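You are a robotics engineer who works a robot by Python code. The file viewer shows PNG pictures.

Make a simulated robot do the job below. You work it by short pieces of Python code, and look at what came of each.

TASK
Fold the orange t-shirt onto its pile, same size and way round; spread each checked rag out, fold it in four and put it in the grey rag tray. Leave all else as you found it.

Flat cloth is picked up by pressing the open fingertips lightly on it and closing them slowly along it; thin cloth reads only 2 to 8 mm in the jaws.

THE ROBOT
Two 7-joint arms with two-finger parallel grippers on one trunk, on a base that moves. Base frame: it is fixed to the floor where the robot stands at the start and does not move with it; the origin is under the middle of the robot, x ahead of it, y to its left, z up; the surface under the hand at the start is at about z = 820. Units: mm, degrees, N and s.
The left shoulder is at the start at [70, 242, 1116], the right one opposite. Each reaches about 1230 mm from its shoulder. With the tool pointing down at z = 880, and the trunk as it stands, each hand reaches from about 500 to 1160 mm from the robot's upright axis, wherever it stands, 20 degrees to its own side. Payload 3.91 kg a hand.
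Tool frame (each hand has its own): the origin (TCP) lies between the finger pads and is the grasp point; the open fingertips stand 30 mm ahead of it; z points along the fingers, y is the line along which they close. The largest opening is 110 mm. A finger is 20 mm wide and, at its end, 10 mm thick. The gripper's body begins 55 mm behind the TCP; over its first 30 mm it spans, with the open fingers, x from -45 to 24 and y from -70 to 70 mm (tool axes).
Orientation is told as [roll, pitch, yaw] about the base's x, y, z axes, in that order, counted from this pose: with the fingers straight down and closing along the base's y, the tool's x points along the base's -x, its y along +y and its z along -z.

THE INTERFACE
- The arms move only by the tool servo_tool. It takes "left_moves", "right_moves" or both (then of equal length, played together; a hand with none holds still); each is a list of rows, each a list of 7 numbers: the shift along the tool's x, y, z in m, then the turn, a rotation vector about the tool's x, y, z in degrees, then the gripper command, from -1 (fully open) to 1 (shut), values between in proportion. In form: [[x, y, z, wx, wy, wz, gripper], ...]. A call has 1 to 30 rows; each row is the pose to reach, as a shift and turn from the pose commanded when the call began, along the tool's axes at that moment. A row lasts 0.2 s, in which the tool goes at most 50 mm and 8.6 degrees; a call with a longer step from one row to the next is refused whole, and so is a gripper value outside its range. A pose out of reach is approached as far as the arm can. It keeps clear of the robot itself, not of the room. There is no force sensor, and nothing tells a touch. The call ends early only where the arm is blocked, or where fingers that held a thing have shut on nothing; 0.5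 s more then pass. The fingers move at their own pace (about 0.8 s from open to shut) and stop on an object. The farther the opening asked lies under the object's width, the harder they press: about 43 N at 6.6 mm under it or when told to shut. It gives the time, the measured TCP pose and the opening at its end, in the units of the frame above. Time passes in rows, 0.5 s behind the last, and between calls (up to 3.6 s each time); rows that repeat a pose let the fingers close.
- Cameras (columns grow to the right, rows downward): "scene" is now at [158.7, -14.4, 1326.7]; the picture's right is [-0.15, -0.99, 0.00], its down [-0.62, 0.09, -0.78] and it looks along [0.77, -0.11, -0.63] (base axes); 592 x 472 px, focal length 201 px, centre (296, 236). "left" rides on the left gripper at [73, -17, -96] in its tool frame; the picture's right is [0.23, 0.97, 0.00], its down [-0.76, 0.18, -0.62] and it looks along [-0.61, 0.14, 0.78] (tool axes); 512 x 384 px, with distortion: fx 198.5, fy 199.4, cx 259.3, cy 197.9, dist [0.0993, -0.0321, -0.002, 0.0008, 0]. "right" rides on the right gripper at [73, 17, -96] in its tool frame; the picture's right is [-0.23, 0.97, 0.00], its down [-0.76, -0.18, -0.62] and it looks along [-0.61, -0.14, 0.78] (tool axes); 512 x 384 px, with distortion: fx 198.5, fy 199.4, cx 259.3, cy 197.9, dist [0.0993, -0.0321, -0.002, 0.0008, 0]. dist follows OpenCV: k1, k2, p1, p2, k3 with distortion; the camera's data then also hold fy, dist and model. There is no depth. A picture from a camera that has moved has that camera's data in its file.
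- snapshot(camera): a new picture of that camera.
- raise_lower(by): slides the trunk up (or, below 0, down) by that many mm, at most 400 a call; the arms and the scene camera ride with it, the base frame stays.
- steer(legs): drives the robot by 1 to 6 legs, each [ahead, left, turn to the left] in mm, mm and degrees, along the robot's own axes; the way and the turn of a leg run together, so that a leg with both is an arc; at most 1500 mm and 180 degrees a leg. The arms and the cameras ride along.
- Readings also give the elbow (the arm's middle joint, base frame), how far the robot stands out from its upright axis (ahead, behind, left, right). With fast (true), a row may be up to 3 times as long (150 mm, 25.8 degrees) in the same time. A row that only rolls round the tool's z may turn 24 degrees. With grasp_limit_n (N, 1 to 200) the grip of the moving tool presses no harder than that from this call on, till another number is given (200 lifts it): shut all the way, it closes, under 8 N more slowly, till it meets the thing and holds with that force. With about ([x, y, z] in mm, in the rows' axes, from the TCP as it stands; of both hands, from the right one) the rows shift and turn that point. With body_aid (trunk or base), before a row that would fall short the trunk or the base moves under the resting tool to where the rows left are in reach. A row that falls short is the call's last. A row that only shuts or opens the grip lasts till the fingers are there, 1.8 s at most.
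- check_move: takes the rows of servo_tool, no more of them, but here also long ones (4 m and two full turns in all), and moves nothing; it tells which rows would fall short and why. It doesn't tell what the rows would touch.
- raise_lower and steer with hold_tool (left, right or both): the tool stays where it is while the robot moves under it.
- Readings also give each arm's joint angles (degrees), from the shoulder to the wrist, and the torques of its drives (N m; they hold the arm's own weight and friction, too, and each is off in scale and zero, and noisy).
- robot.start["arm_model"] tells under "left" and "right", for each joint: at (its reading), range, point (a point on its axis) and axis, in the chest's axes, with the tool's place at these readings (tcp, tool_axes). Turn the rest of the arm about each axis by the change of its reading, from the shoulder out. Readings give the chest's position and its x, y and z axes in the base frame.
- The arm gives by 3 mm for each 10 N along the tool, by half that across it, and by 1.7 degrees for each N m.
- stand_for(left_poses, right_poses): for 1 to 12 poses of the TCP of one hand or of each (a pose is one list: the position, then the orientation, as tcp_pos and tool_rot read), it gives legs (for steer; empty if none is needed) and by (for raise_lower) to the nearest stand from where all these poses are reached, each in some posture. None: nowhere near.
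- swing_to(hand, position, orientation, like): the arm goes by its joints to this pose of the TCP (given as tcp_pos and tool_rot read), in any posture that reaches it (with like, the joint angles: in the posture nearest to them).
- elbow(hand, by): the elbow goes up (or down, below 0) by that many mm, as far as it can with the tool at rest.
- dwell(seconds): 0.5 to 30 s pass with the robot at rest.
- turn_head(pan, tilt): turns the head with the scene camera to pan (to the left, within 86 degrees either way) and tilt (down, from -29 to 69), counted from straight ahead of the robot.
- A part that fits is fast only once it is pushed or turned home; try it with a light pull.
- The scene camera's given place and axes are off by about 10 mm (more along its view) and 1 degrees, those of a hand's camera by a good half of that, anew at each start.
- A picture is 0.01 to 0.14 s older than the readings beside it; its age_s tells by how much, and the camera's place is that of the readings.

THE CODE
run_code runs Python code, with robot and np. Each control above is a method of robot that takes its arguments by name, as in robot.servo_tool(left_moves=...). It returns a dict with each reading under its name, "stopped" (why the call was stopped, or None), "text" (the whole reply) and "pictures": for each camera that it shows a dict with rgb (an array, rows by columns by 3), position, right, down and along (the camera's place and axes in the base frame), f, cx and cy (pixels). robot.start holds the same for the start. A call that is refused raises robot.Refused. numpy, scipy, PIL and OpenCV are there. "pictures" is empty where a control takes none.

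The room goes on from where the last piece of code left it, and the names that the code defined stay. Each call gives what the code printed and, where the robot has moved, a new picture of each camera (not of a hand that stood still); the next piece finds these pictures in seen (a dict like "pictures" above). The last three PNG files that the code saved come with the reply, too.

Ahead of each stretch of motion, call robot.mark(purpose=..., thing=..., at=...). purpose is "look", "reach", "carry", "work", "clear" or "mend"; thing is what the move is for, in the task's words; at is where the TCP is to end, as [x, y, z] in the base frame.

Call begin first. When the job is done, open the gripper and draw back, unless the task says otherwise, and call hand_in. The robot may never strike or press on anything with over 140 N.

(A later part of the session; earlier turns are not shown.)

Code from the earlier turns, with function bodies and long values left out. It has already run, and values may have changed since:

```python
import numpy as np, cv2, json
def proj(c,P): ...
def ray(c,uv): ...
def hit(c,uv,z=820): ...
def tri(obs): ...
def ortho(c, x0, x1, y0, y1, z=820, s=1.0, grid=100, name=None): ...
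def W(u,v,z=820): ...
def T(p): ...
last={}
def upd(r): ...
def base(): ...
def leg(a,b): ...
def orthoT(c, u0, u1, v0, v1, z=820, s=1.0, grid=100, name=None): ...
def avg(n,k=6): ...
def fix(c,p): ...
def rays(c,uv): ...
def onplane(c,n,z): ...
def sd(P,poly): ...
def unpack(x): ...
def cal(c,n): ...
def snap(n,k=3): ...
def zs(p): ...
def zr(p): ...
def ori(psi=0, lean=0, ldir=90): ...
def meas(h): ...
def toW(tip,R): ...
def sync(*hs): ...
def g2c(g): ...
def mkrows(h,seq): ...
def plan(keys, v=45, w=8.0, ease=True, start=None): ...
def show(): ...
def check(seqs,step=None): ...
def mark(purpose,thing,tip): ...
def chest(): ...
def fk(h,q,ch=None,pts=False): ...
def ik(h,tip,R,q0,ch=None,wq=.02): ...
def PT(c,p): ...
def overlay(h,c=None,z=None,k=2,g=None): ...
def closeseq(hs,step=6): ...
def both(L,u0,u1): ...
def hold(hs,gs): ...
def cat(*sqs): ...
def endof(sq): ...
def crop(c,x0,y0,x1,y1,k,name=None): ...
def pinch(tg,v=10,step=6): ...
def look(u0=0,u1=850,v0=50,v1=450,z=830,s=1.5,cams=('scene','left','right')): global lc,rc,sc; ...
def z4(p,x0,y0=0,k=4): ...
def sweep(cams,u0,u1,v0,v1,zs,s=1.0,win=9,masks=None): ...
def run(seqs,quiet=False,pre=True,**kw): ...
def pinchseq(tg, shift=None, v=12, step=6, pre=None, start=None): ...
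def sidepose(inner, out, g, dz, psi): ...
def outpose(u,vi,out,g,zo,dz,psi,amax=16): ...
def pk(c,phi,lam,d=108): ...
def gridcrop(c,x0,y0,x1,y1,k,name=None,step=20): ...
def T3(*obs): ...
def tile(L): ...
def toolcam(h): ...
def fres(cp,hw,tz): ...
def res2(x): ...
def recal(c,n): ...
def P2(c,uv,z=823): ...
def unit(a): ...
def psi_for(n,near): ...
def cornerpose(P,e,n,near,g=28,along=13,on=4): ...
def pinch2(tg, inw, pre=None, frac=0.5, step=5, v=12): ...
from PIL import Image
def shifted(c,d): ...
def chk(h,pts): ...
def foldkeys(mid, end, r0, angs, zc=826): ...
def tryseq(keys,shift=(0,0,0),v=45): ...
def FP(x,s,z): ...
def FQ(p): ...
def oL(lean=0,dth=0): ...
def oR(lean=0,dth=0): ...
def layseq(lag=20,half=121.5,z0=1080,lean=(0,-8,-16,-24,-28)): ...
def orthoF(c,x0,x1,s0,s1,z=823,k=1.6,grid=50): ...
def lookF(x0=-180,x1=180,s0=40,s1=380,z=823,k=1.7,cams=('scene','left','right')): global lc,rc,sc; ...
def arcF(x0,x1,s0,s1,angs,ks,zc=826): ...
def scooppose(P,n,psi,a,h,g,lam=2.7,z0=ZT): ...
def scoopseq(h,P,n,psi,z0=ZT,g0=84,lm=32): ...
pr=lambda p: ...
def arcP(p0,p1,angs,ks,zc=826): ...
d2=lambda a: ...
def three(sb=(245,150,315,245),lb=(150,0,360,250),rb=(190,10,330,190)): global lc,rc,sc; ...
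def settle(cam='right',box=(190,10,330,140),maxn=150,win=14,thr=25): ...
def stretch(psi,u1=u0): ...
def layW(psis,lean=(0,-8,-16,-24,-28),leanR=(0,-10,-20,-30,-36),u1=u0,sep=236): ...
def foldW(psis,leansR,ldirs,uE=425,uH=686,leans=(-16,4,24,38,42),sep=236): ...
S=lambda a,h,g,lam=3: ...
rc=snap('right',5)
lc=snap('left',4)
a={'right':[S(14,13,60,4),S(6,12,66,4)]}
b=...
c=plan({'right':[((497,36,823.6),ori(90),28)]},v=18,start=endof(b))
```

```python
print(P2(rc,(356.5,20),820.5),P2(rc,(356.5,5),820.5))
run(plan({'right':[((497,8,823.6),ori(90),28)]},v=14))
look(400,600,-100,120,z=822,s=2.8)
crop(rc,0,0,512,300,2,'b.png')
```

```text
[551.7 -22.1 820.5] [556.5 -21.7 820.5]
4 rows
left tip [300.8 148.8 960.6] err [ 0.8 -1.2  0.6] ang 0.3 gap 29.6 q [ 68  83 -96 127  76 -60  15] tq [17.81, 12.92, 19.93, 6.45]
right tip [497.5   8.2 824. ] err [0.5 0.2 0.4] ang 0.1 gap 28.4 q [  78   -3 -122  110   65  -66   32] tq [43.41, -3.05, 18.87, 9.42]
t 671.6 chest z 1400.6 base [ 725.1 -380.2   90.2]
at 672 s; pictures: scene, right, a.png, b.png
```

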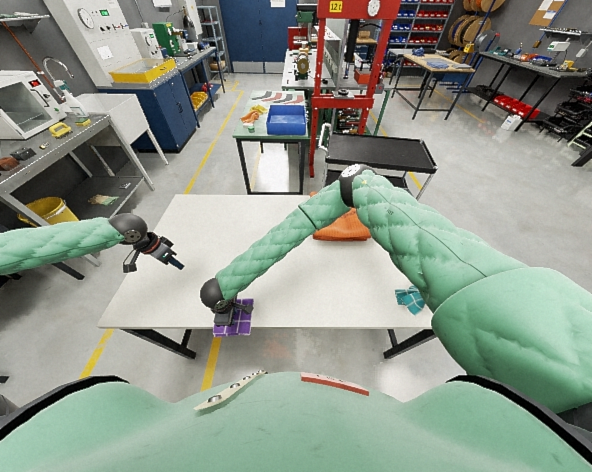

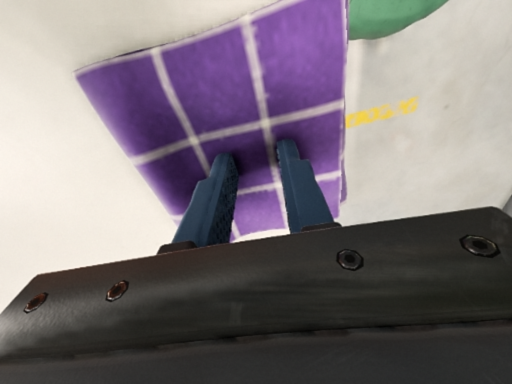

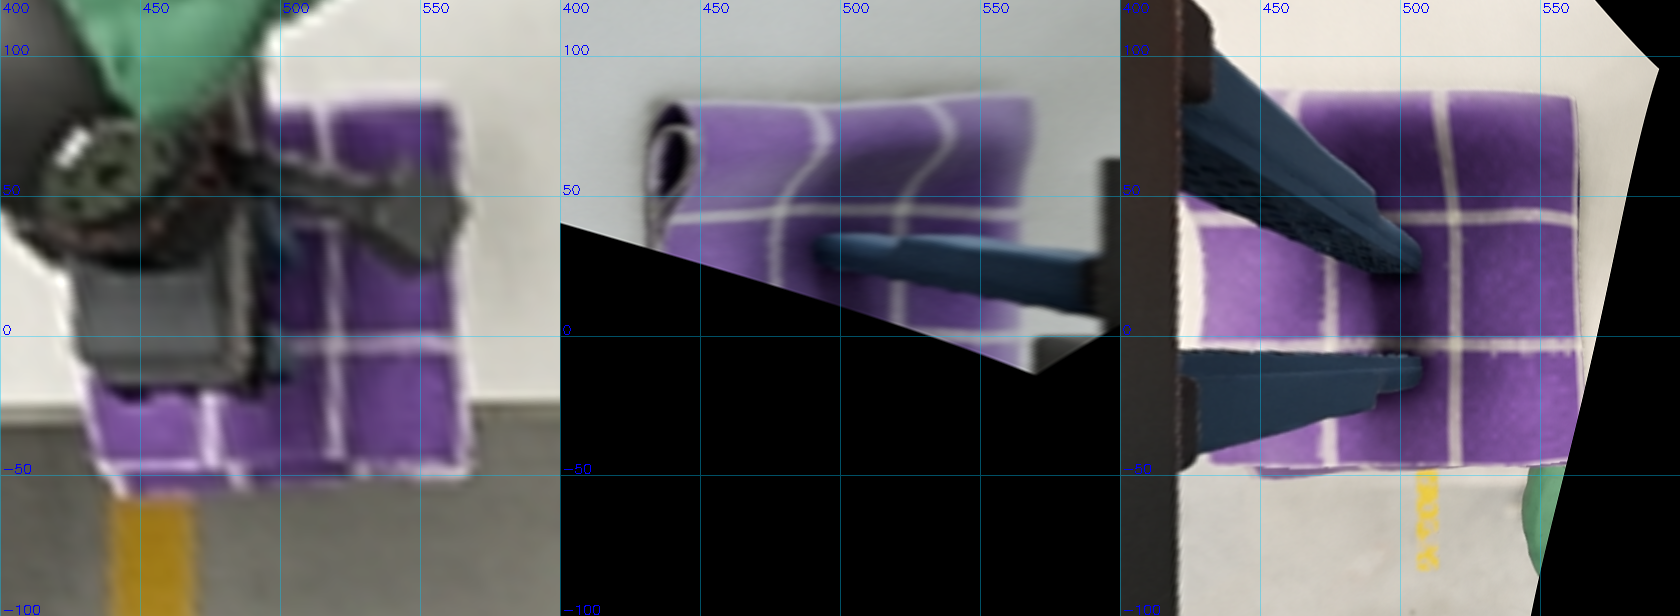

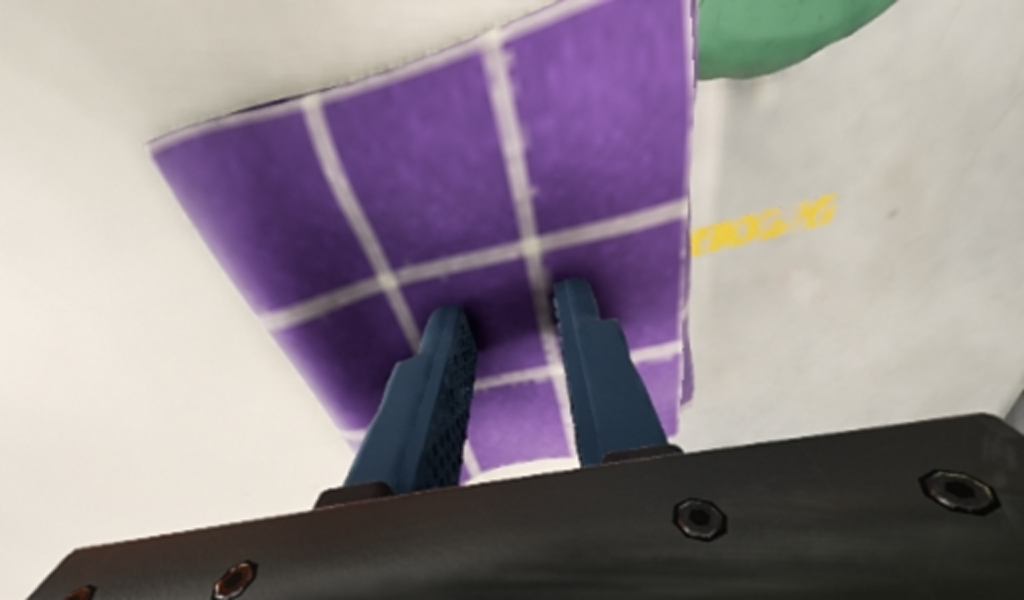

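```python
P=np.array([497,-22.,0]);n=d2(90);PS=90
mark('reach','purple checked rag',S(-1,5,5,45)[0])
a=plan({'right':[((497,0,850),ori(90,5,90),36),S(-48,16,70,30),S(-38,-10,70,45),S(-20,-24,70,45)]},v=[18,25,16,12]);check(a)
```

```text
10 rows: every row is in reach
at 672 s; pictures: scene
```

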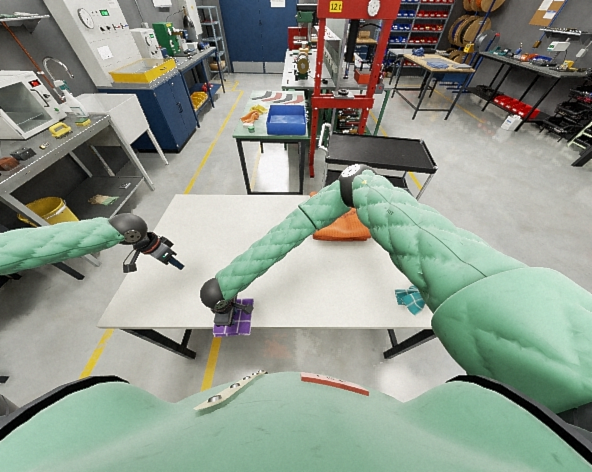

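```python
run(a);print(T(last['right_elbow']))
rc=snap('right',5);crop(rc,100,0,420,280,3,'a.png')
```

```text
10 rows
left tip [300.7 148.9 960.5] err [ 0.7 -1.1  0.5] ang 0.3 gap 29.6 q [ 68  83 -96 127  76 -60  15] tq [16.82, 14.19, 19.79, 7.81]
right tip [497.6 -17.2 822. ] err [0.6 0.  0.3] ang 0.3 gap 70.4 q [  68  -13 -132  113   26 -105   53] tq [35.3, -7.83, 17.55, 12.34]
t 674.0 chest z 1401.5 base [ 725.1 -380.3   90.2]
[ 811.2  161.5 1181. ]
at 674 s; pictures: scene, right, a.png
```

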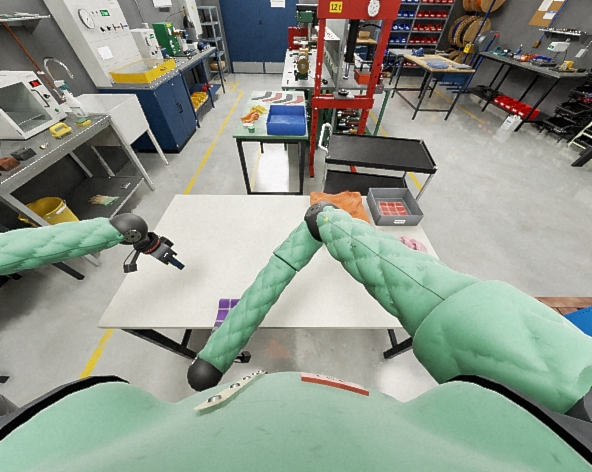

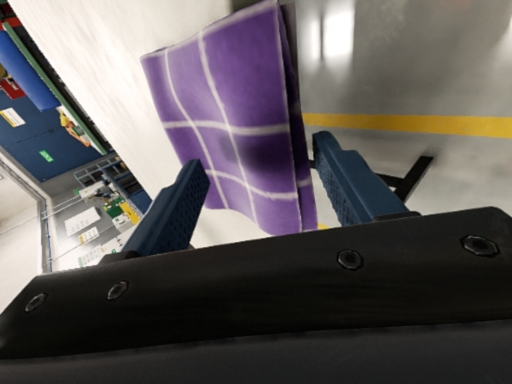

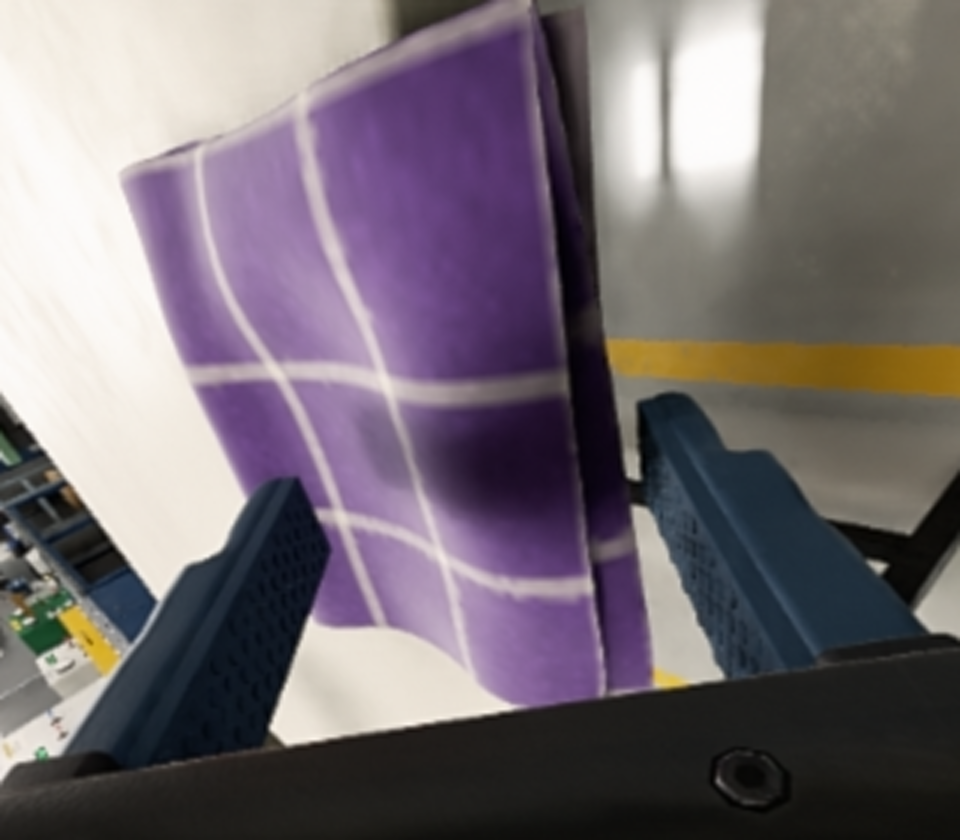

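```python
b={'right':[S(*x,45) for x in [(-12,-24,68),(-6.5,-19,58),(-6,-10,44),(-5,-1,28),(-3.5,3,15),(-2.5,4.5,7)]]}
t,R,_=S(-2.2,4.8,4.4,45);b['right']+=[(t,R,0),(t,R,0)]
run(b)
rc=snap('right',5);crop(rc,100,0,420,280,3,'a.png')
```

```text
8 rows
left tip [300.8 148.8 960.6] err [ 0.8 -1.2  0.6] ang 0.3 gap 29.6 q [ 68  83 -96 127  76 -60  15] tq [17.07, 12.58, 19.37, 6.05]
right tip [497.1 -22.2 828. ] err [0.1 0.4 0.7] ang 0.1 gap 8.0 q [  67  -14 -131  113   26 -106   53] tq [33.74, -7.77, 16.37, 12.56]
t 676.0 chest z 1401.5 base [ 725.1 -380.2   90.2]
at 676 s; pictures: scene, right, a.png
```

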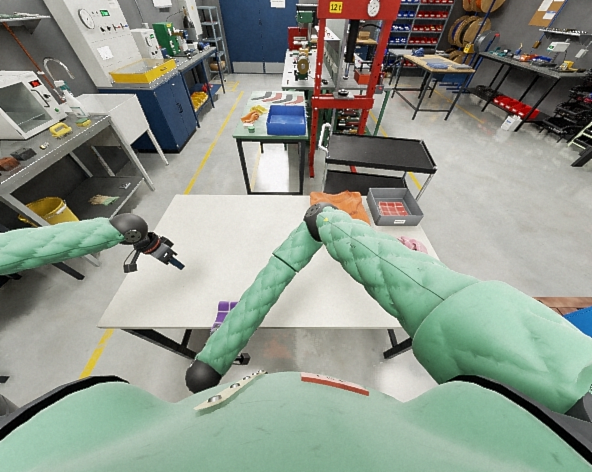

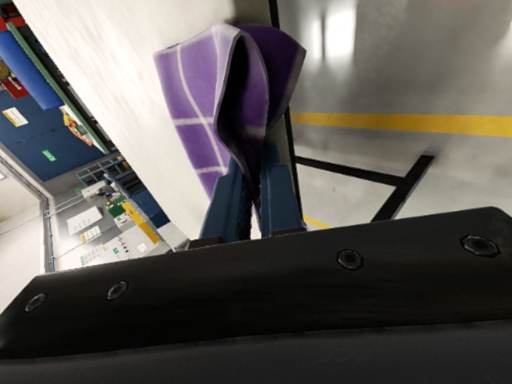

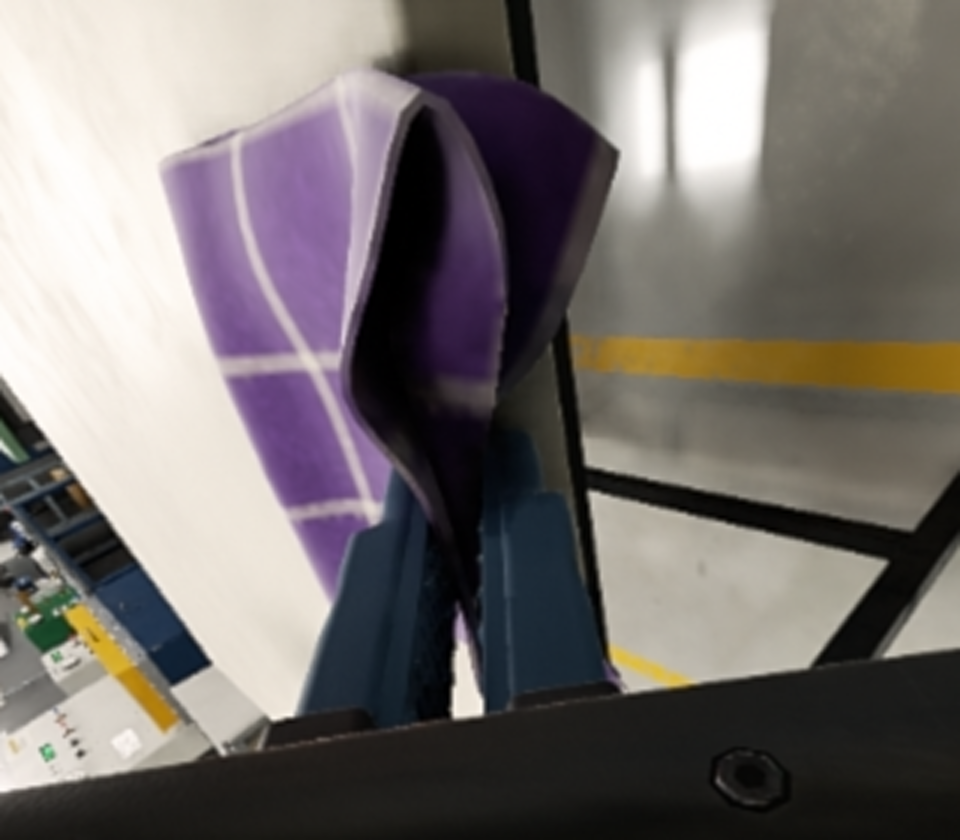

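```python
r=robot.snapshot(camera='right');print(r.get('right_finger_gap'),r['text'][:300])
rc=snap('right',12)
im=crop(rc,195,10,325,250,4).astype(float)/255
Image.fromarray((np.clip(im**.5*1.15,0,1)*255).astype(np.uint8)).save('a.png')
```

```text
None taken
at 676 s; pictures: a.png
```

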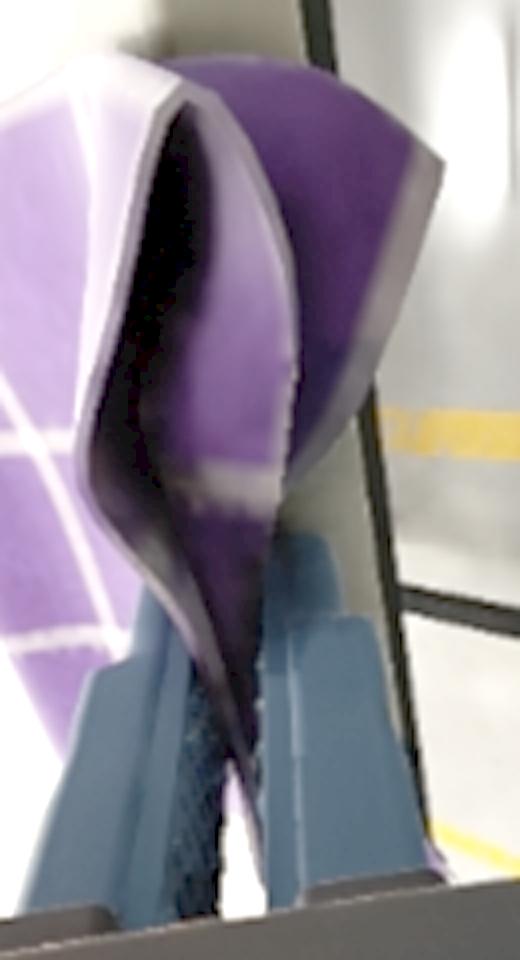

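```python
mark('mend','purple checked rag',S(-28,-42,92,45)[0])
a={'right':[S(*x,45) for x in [(-6,0,16),(-16,-10,38),(-26,-24,62),(-30,-36,82),(-28,-42,92)]]}
run(a)
rc=snap('right',8);im=crop(rc,150,0,420,260,3.5 and 4).astype(float)/255
Image.fromarray((np.clip(im**.6*1.1,0,1)*255).astype(np.uint8)).save('a.png')
```

```text
5 rows
left tip [300.7 148.9 960.5] err [ 0.7 -1.1  0.5] ang 0.3 gap 29.6 q [ 68  83 -96 127  76 -60  15] tq [17.41, 13.32, 19.53, 7.02]
right tip [497.5 -17.4 811.8] err [0.5 0.1 0.3] ang 0.2 gap 92.4 q [  66  -13 -131  112   24 -106   52] tq [34.57, -8.05, 17.43, 12.58]
t 677.4 chest z 1401.6 base [ 725.1 -380.2   90.2]
at 678 s; pictures: scene, right, a.png
```

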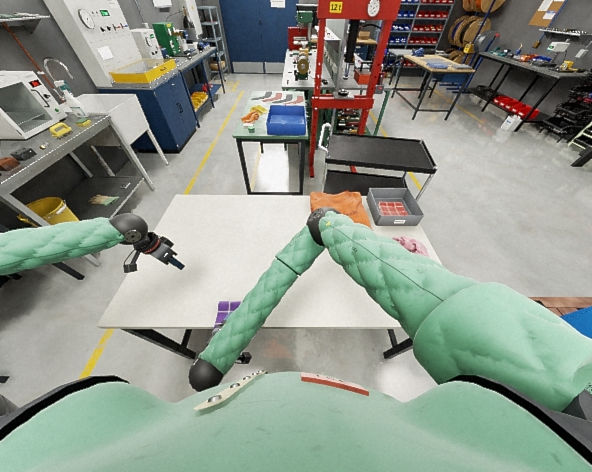

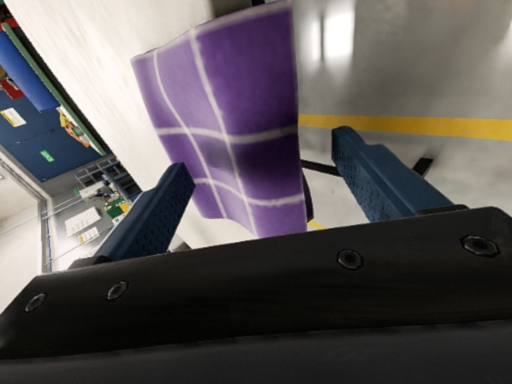

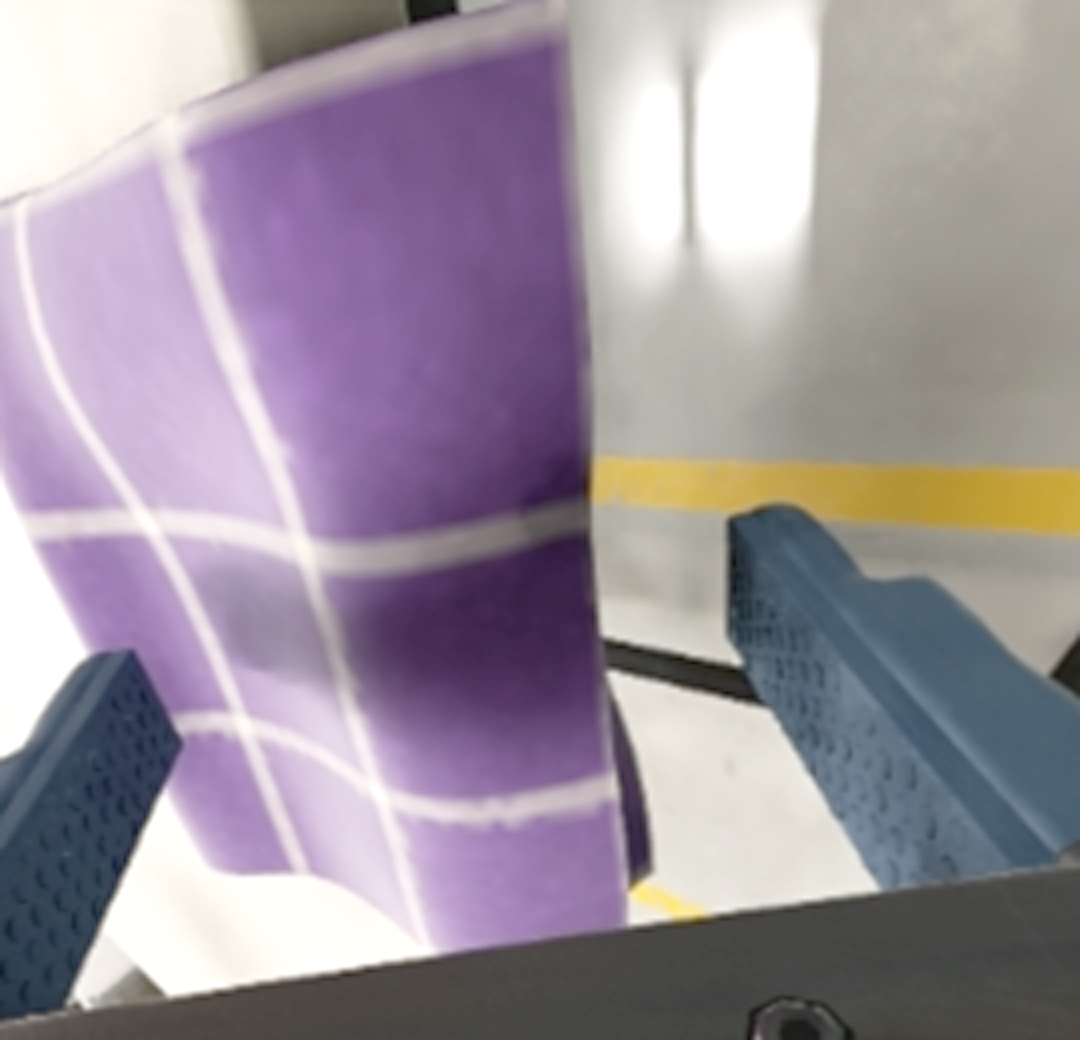

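```python
look(400,600,-100,120,z=827,s=2.8)
print(T(rc['position']))
for z in (830,820,810,800,790): print(z,P2(rc,(150+590/4,515/4),z),P2(rc,(150+612/4,780/4),z),P2(rc,(150+310/4,560/4),z))
```

```text
[ 558.7 -112.2  883.8]
830 [531.8 -68.8 830. ] [502.3 -68.2 830. ] [521.2 -22.  830. ]
820 [526.8 -60.7 820. ] [491.8 -60.  820. ] [514.2  -5.2 820. ]
810 [521.8 -52.6 810. ] [481.3 -51.8 810. ] [507.2  11.6 810. ]
800 [516.8 -44.5 800. ] [470.8 -43.6 800. ] [500.2  28.3 800. ]
790 [511.8 -36.4 790. ] [460.3 -35.4 790. ] [493.3  45.1 790. ]
at 678 s; pictures: a.png
```

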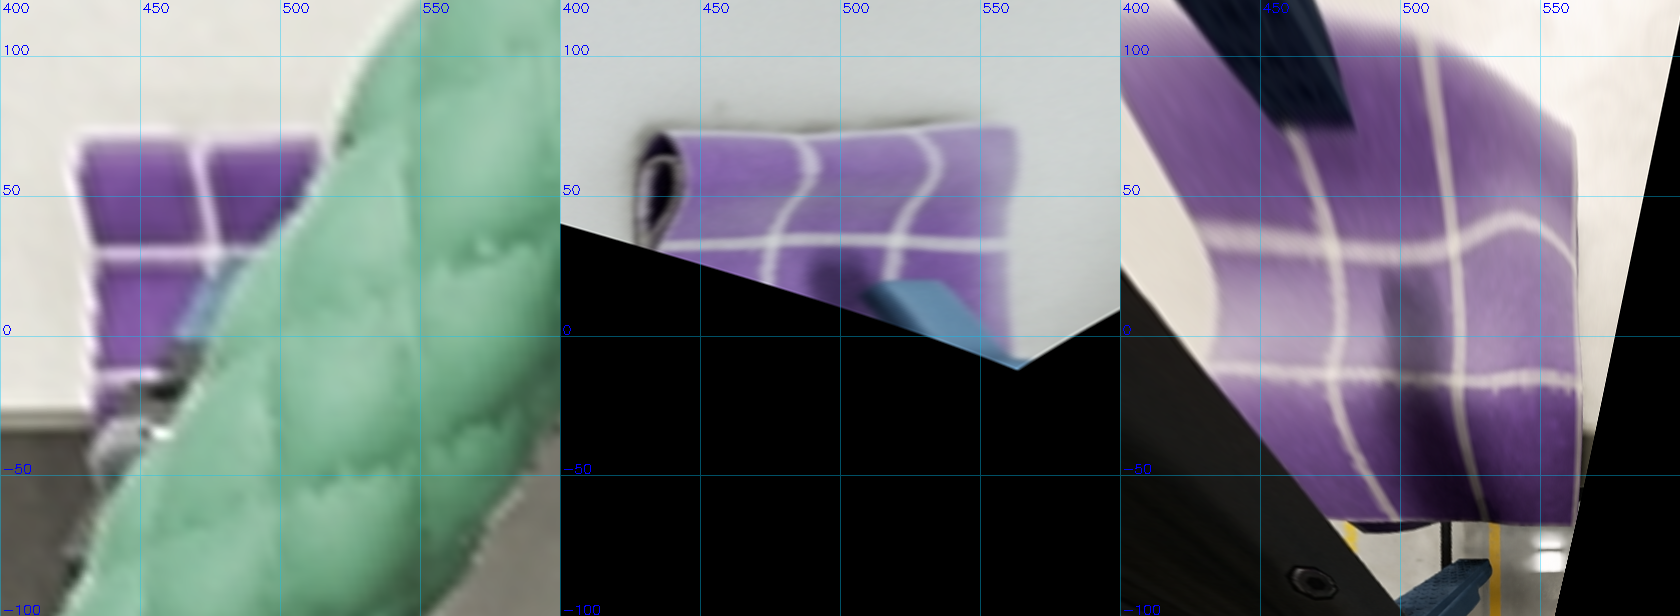

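```python
b={'right':[S(*x,45) for x in [(-18,-47,97),(-7,-47,97),(-4.5,-44,97),(-4.5,-35,86),(-4.5,-25,72),(-5,-14,56),(-6,-4,40),(-7,3,28)]]}
run(b)
rc=snap('right',8);im=crop(rc,150,0,420,260,4).astype(float)/255
Image.fromarray((np.clip(im**.6*1.1,0,1)*255).astype(np.uint8)).save('a.png')
```

```text
8 rows
left tip [300.8 148.9 960.6] err [ 0.8 -1.1  0.6] ang 0.3 gap 29.6 q [ 69  83 -95 127  76 -60  15] tq [16.81, 13.78, 19.85, 6.34]
right tip [497.3 -18.4 834.5] err [0.3 0.7 0.6] ang 0.3 gap 27.6 q [  67  -12 -130  114   25 -107   51] tq [34.96, -7.9, 17.5, 11.95]
t 680.0 chest z 1399.9 base [ 725.1 -380.2   90.2]
at 680 s; pictures: scene, right, a.png
```

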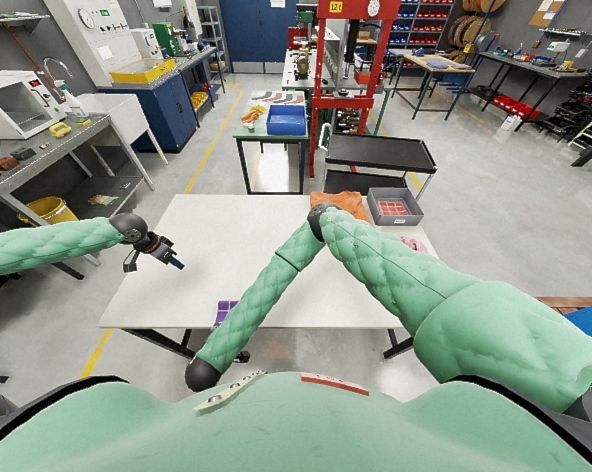

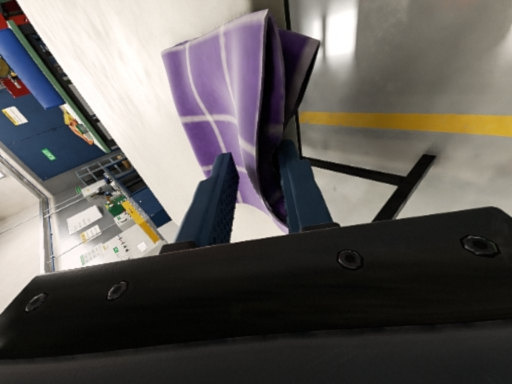

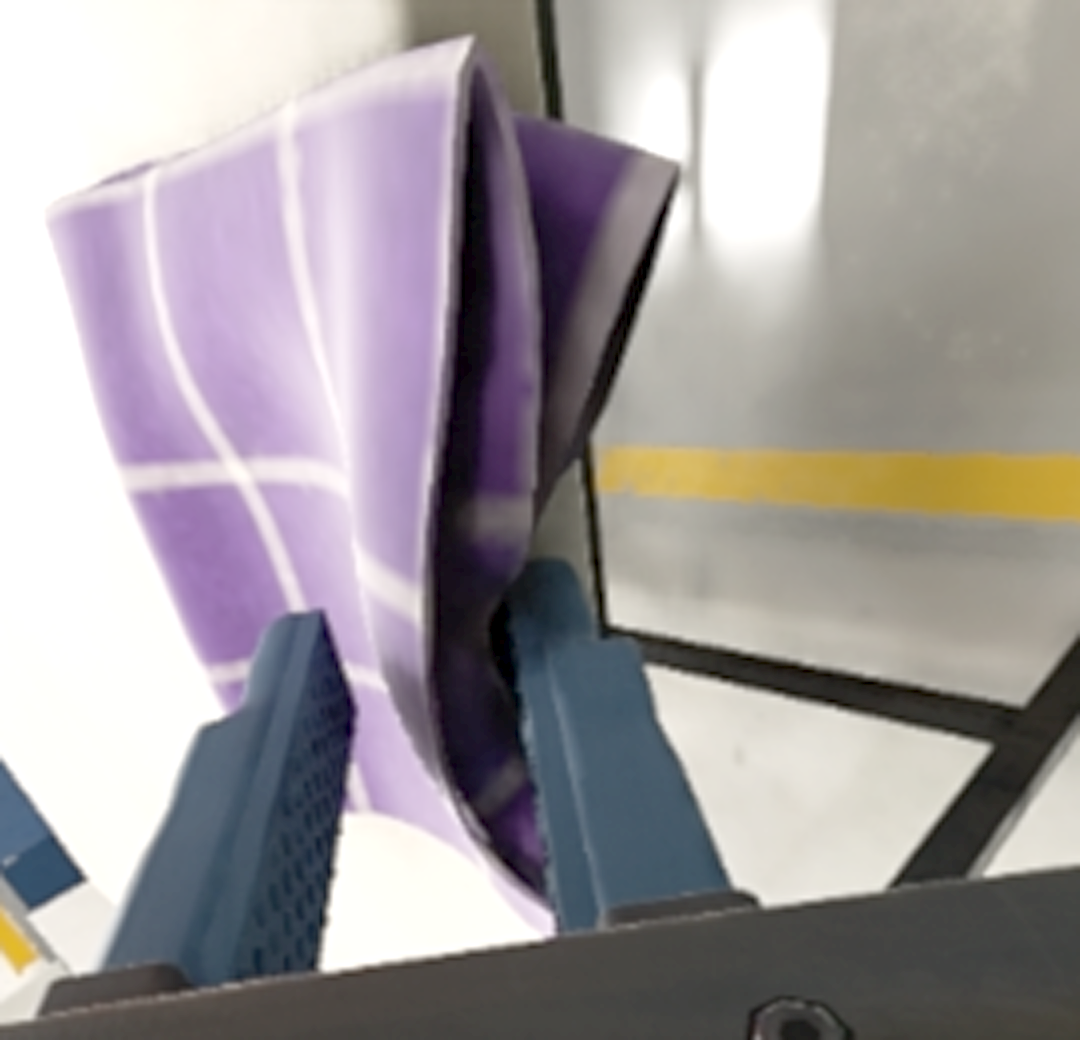

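```python
b={'right':[S(*x,45) for x in [(-14,4,34),(-21,6,40),(-26,9,40)]]}
run(b)
rc=snap('right',8);im=crop(rc,150,0,420,260,4).astype(float)/255
Image.fromarray((np.clip(im**.6*1.1,0,1)*255).astype(np.uint8)).save('a.png')
```

```text
3 rows
left tip [300.6 148.7 960.6] err [ 0.6 -1.3  0.6] ang 0.3 gap 29.6 q [ 69  83 -95 127  76 -60  15] tq [18.09, 12.63, 19.53, 6.5]
right tip [497.4 -34.  844.8] err [ 0.4 -0.1  0.6] ang 0.1 gap 39.6 q [  66  -13 -129  115   26 -109   52] tq [34.63, -7.07, 17.71, 12.96]
t 681.2 chest z 1399.9 base [ 725.1 -380.2   90.2]
at 682 s; pictures: scene, right, a.png
```

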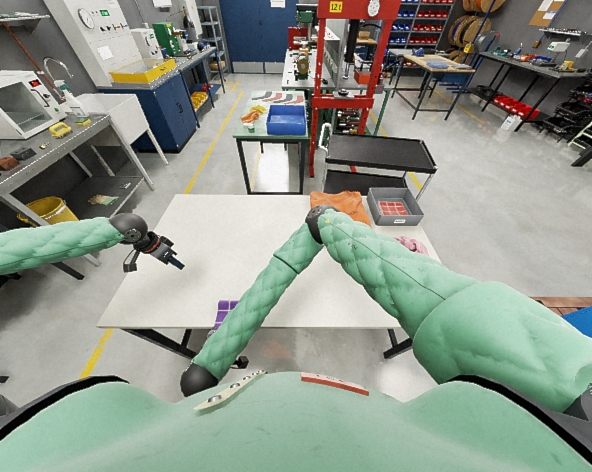

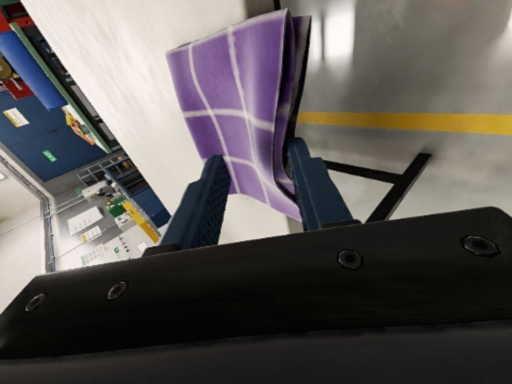

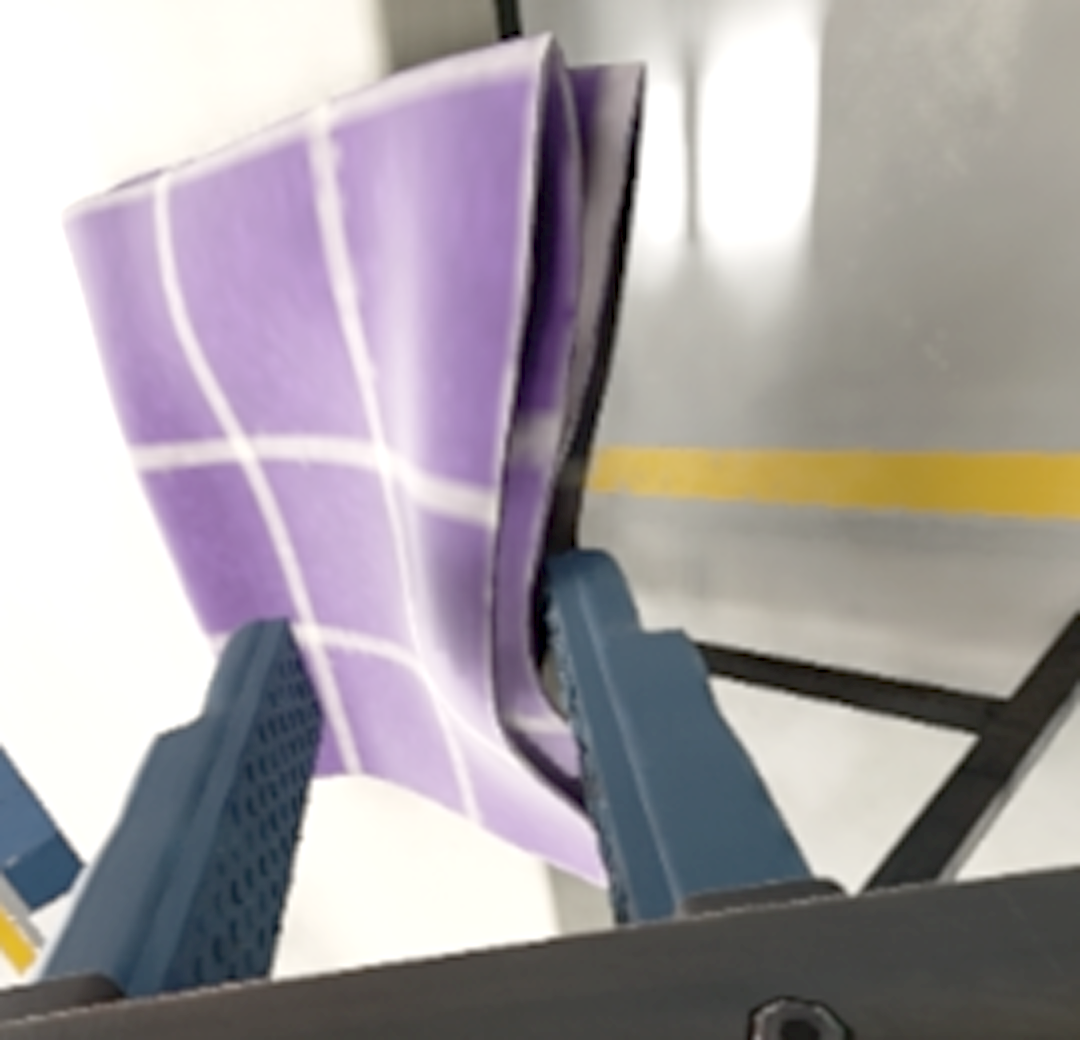

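```python
b={'right':[S(*x,45) for x in [(-26,15,40),(-23,21,34),(-17,19,34),(-12,15,28),(-9,12,28)]]}
run(b)
rc=snap('right',8);im=crop(rc,150,0,420,260,4).astype(float)/255
Image.fromarray((np.clip(im**.6*1.1,0,1)*255).astype(np.uint8)).save('a.png')
```

```text
5 rows
left tip [300.8 148.8 960.6] err [ 0.8 -1.2  0.6] ang 0.3 gap 29.6 q [ 69  83 -95 127  76 -60  15] tq [17.9, 14.07, 19.46, 7.5]
right tip [497.6 -21.5 843.2] err [ 0.6 -0.4  0.4] ang 0.2 gap 27.6 q [  67  -12 -129  115   26 -108   51] tq [34.7, -7.68, 17.6, 12.72]
t 682.8 chest z 1400.4 base [ 725.1 -380.3   90.2]
at 683 s; pictures: scene, right, a.png
```

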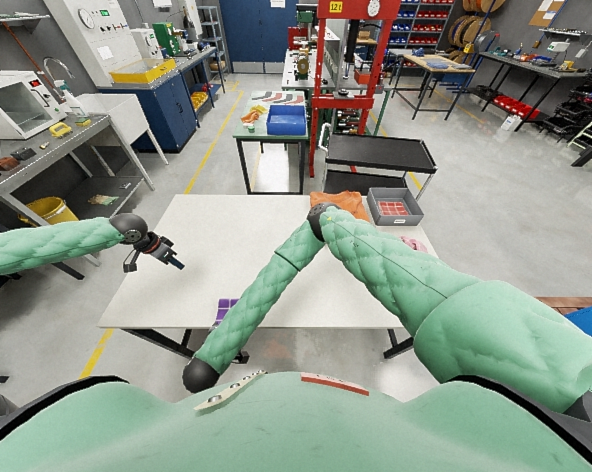

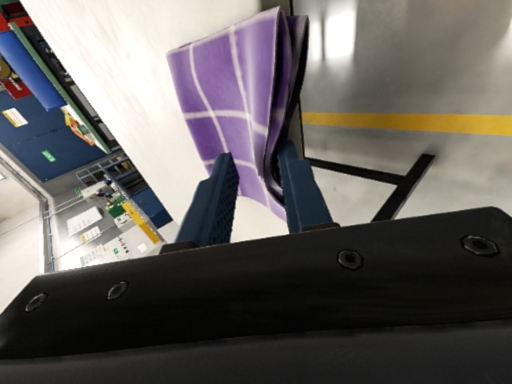

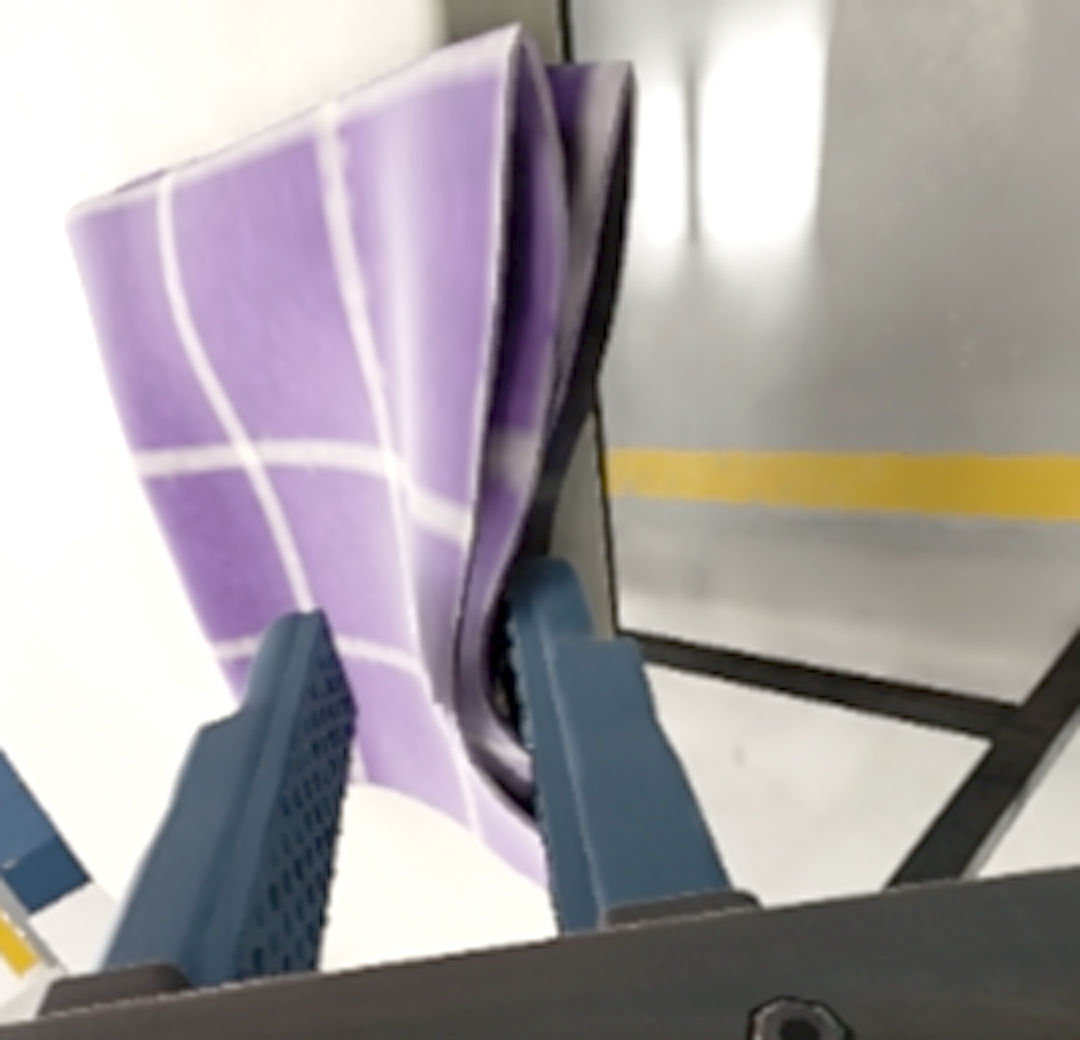

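```python
rc=snap('right',20);im=crop(rc,245,80,320,215,8).astype(float)/255
Image.fromarray((np.clip(im**.45*1.25,0,1)*255).astype(np.uint8)).save('a.png')
t,R=meas('right')
for d in (0,5,10,15,20): print(d,[((np.array(PT(rc,t+R.apply([x,13.8,-d])))-[245,80])*8).round() for x in (9,-9)])
lc=snap('left',4);Image.fromarray(np.hstack([orthoT(c,400,600,-80,120,z=827,s=2.8,grid=50) for c in (lc,rc)])).save('b.png')
```

```text
0 [array([237., 514.]), array([273., 714.])]
5 [array([240., 543.]), array([278., 745.])]
10 [array([244., 573.]), array([283., 779.])]
15 [array([249., 605.]), array([288., 814.])]
20 [array([253., 639.]), array([293., 852.])]
at 683 s; pictures: a.png, b.png
```

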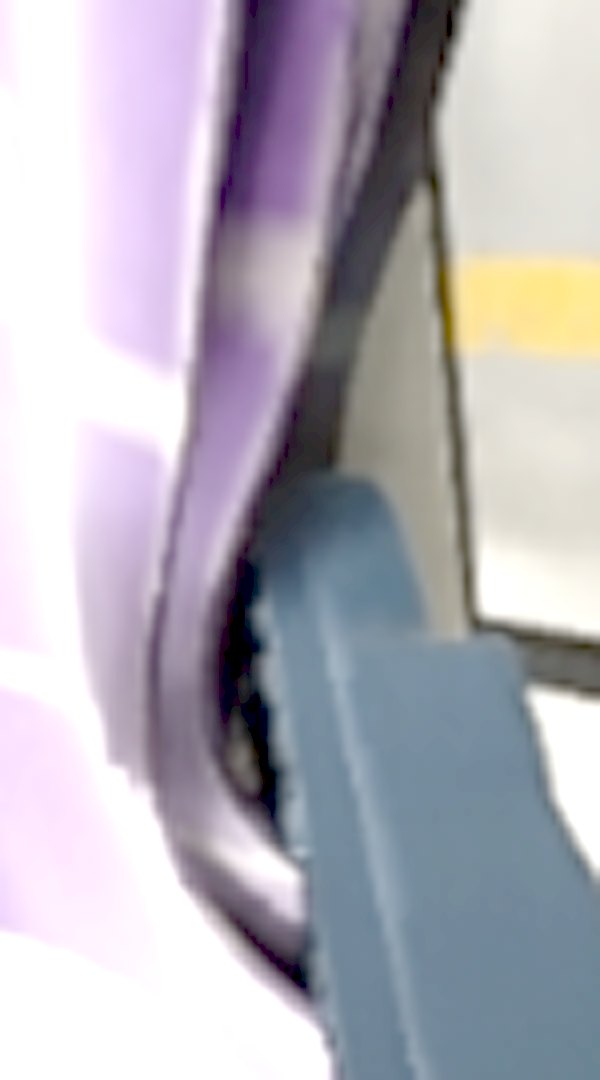

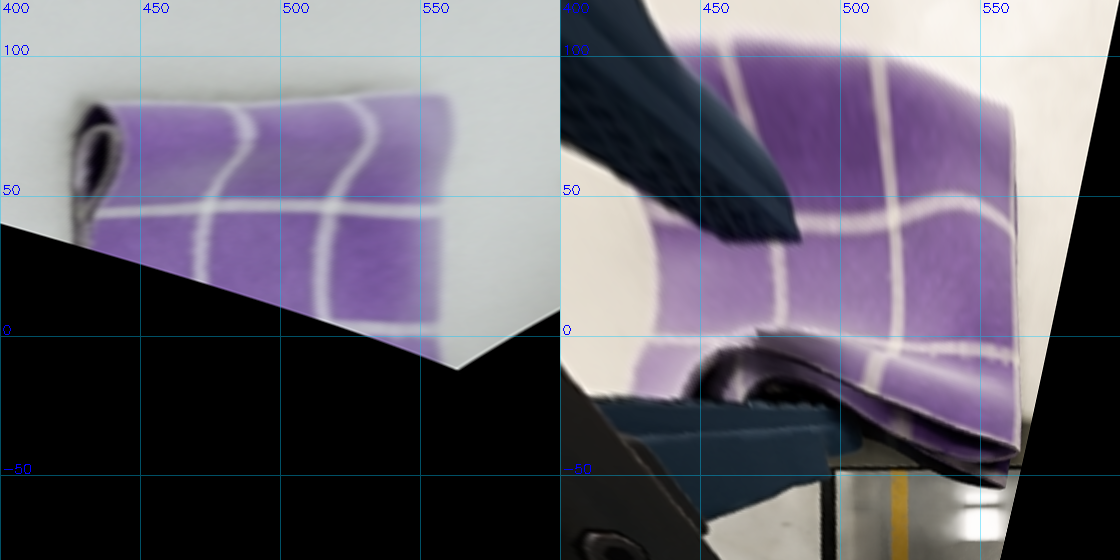

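```python
b={'right':[S(*x,45) for x in [(-22,6,44),(-30,-8,60),(-28,-26,82),(-18,-37,90),(-6,-38,90),(-3.5,-35,90),(-3.5,-29,82),(-7,-23,72),(-12,-17,62),(-15,-9,50)]]}
run(b)
rc=snap('right',12);im=crop(rc,200,20,360,240,4).astype(float)/255
Image.fromarray((np.clip(im**.5*1.2,0,1)*255).astype(np.uint8)).save('a.png')
```

```text
10 rows
left tip [300.6 148.7 960.6] err [ 0.6 -1.3  0.6] ang 0.3 gap 29.6 q [ 68  83 -96 127  76 -60  15] tq [18.04, 12.22, 19.79, 6.67]
right tip [497.3 -19.  830.4] err [0.3 0.4 0.8] ang 0.1 gap 50.4 q [  67  -12 -130  114   25 -107   52] tq [35.46, -7.21, 17.44, 12.83]
t 685.3 chest z 1401.3 base [ 725.1 -380.2   90.2]
at 685 s; pictures: scene, right, a.png
```

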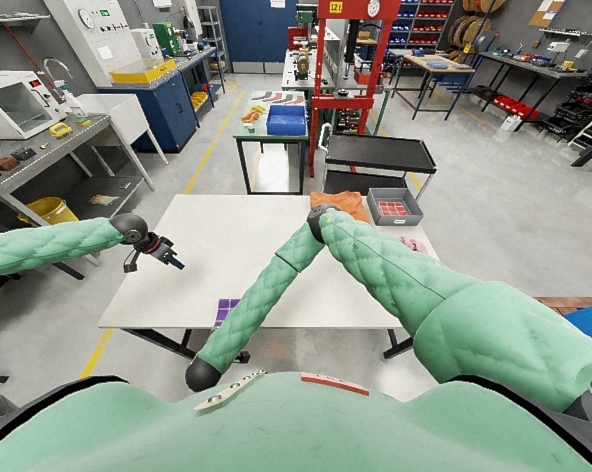

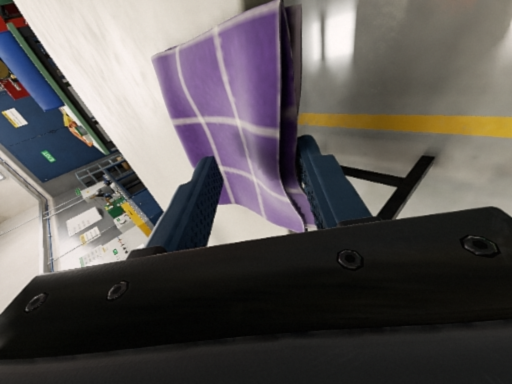

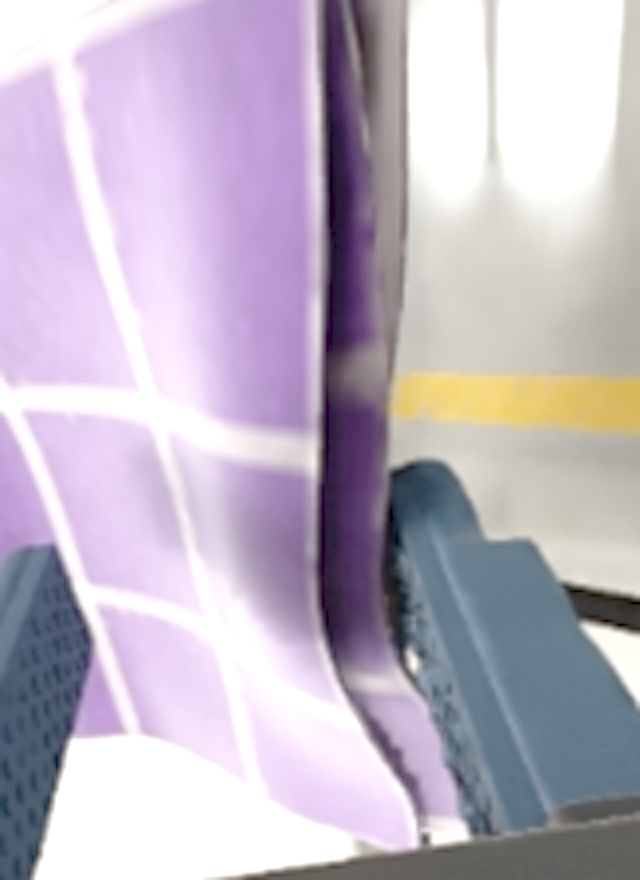

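```python
b={'right':[S(*x,45) for x in [(-17,-3,42),(-16,3,34),(-13,8,26)]]}
run(b)
rc=snap('right',12);im=crop(rc,200,20,360,240,4).astype(float)/255
Image.fromarray((np.clip(im**.5*1.2,0,1)*255).astype(np.uint8)).save('a.png')
```

```text
3 rows
left tip [300.9 148.9 960.6] err [ 0.9 -1.1  0.6] ang 0.3 gap 29.6 q [ 68  83 -96 127  76 -60  15] tq [17.93, 13.69, 19.58, 6.73]
right tip [497.4 -26.1 838.8] err [ 0.4 -0.3  0.6] ang 0.4 gap 25.6 q [  67  -13 -130  115   25 -108   52] tq [35.41, -7.01, 17.28, 12.13]
t 686.3 chest z 1401.3 base [ 725.1 -380.2   90.2]
at 686 s; pictures: scene, right, a.png
```

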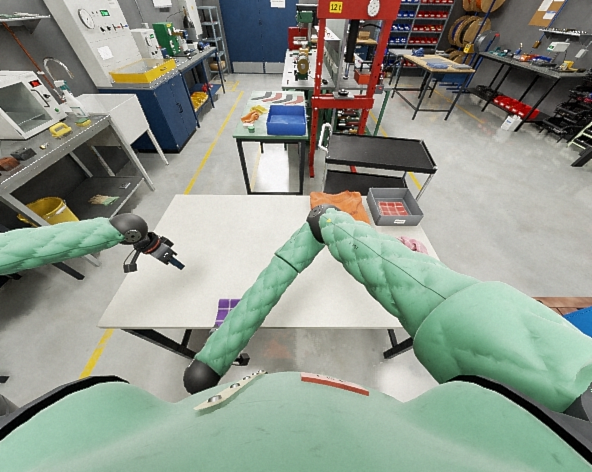

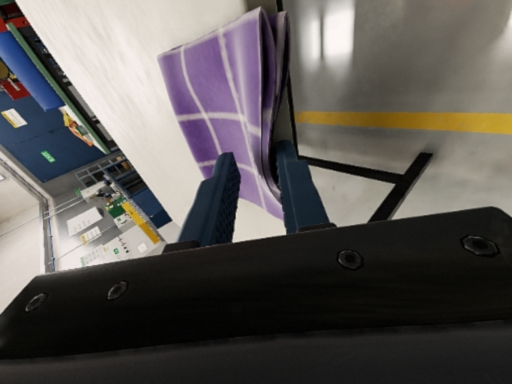

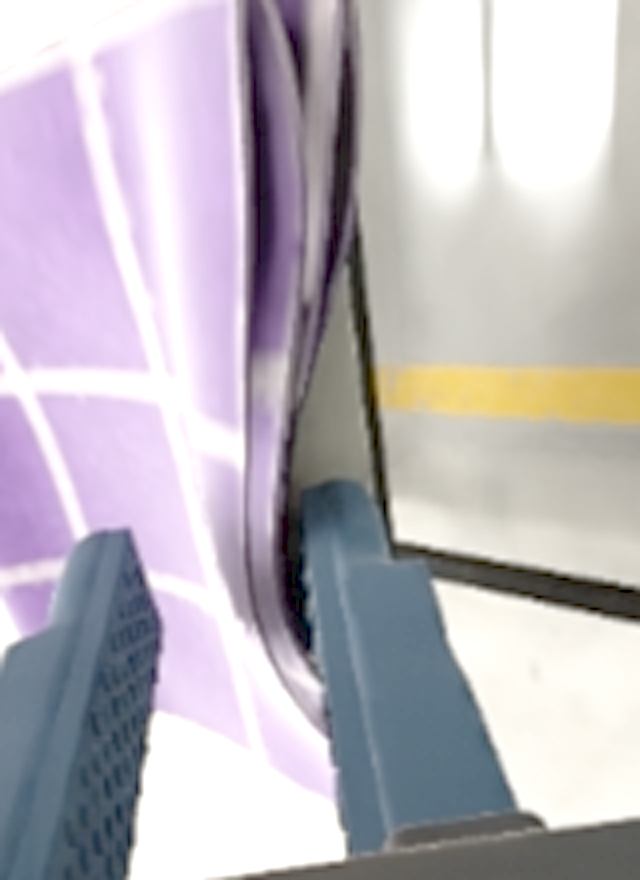

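```python
b={'right':[S(*x,45) for x in [(-9,7,20),(-6,5,14),(-5,5,7)]]}
t,R,_=S(-5,5,4.4,45);b['right']+=[(t,R,0),(t,R,0)]
run(b)
rc=snap('right',12);im=crop(rc,200,20,360,240,4).astype(float)/255
Image.fromarray((np.clip(im**.5*1.2,0,1)*255).astype(np.uint8)).save('a.png')
```

```text
5 rows
left tip [300.8 148.6 960.6] err [ 0.8 -1.4  0.6] ang 0.3 gap 29.6 q [ 68  83 -96 127  76 -60  15] tq [16.91, 13.34, 19.49, 6.68]
right tip [497.5 -25.3 830.2] err [0.5 0.2 2.7] ang 0.5 gap 4.4 q [  66  -13 -130  114   25 -108   52] tq [31.59, -7.64, 14.32, 11.82]
t 687.5 chest z 1401.5 base [ 725.1 -380.2   90.2]
at 688 s; pictures: scene, right, a.png
```

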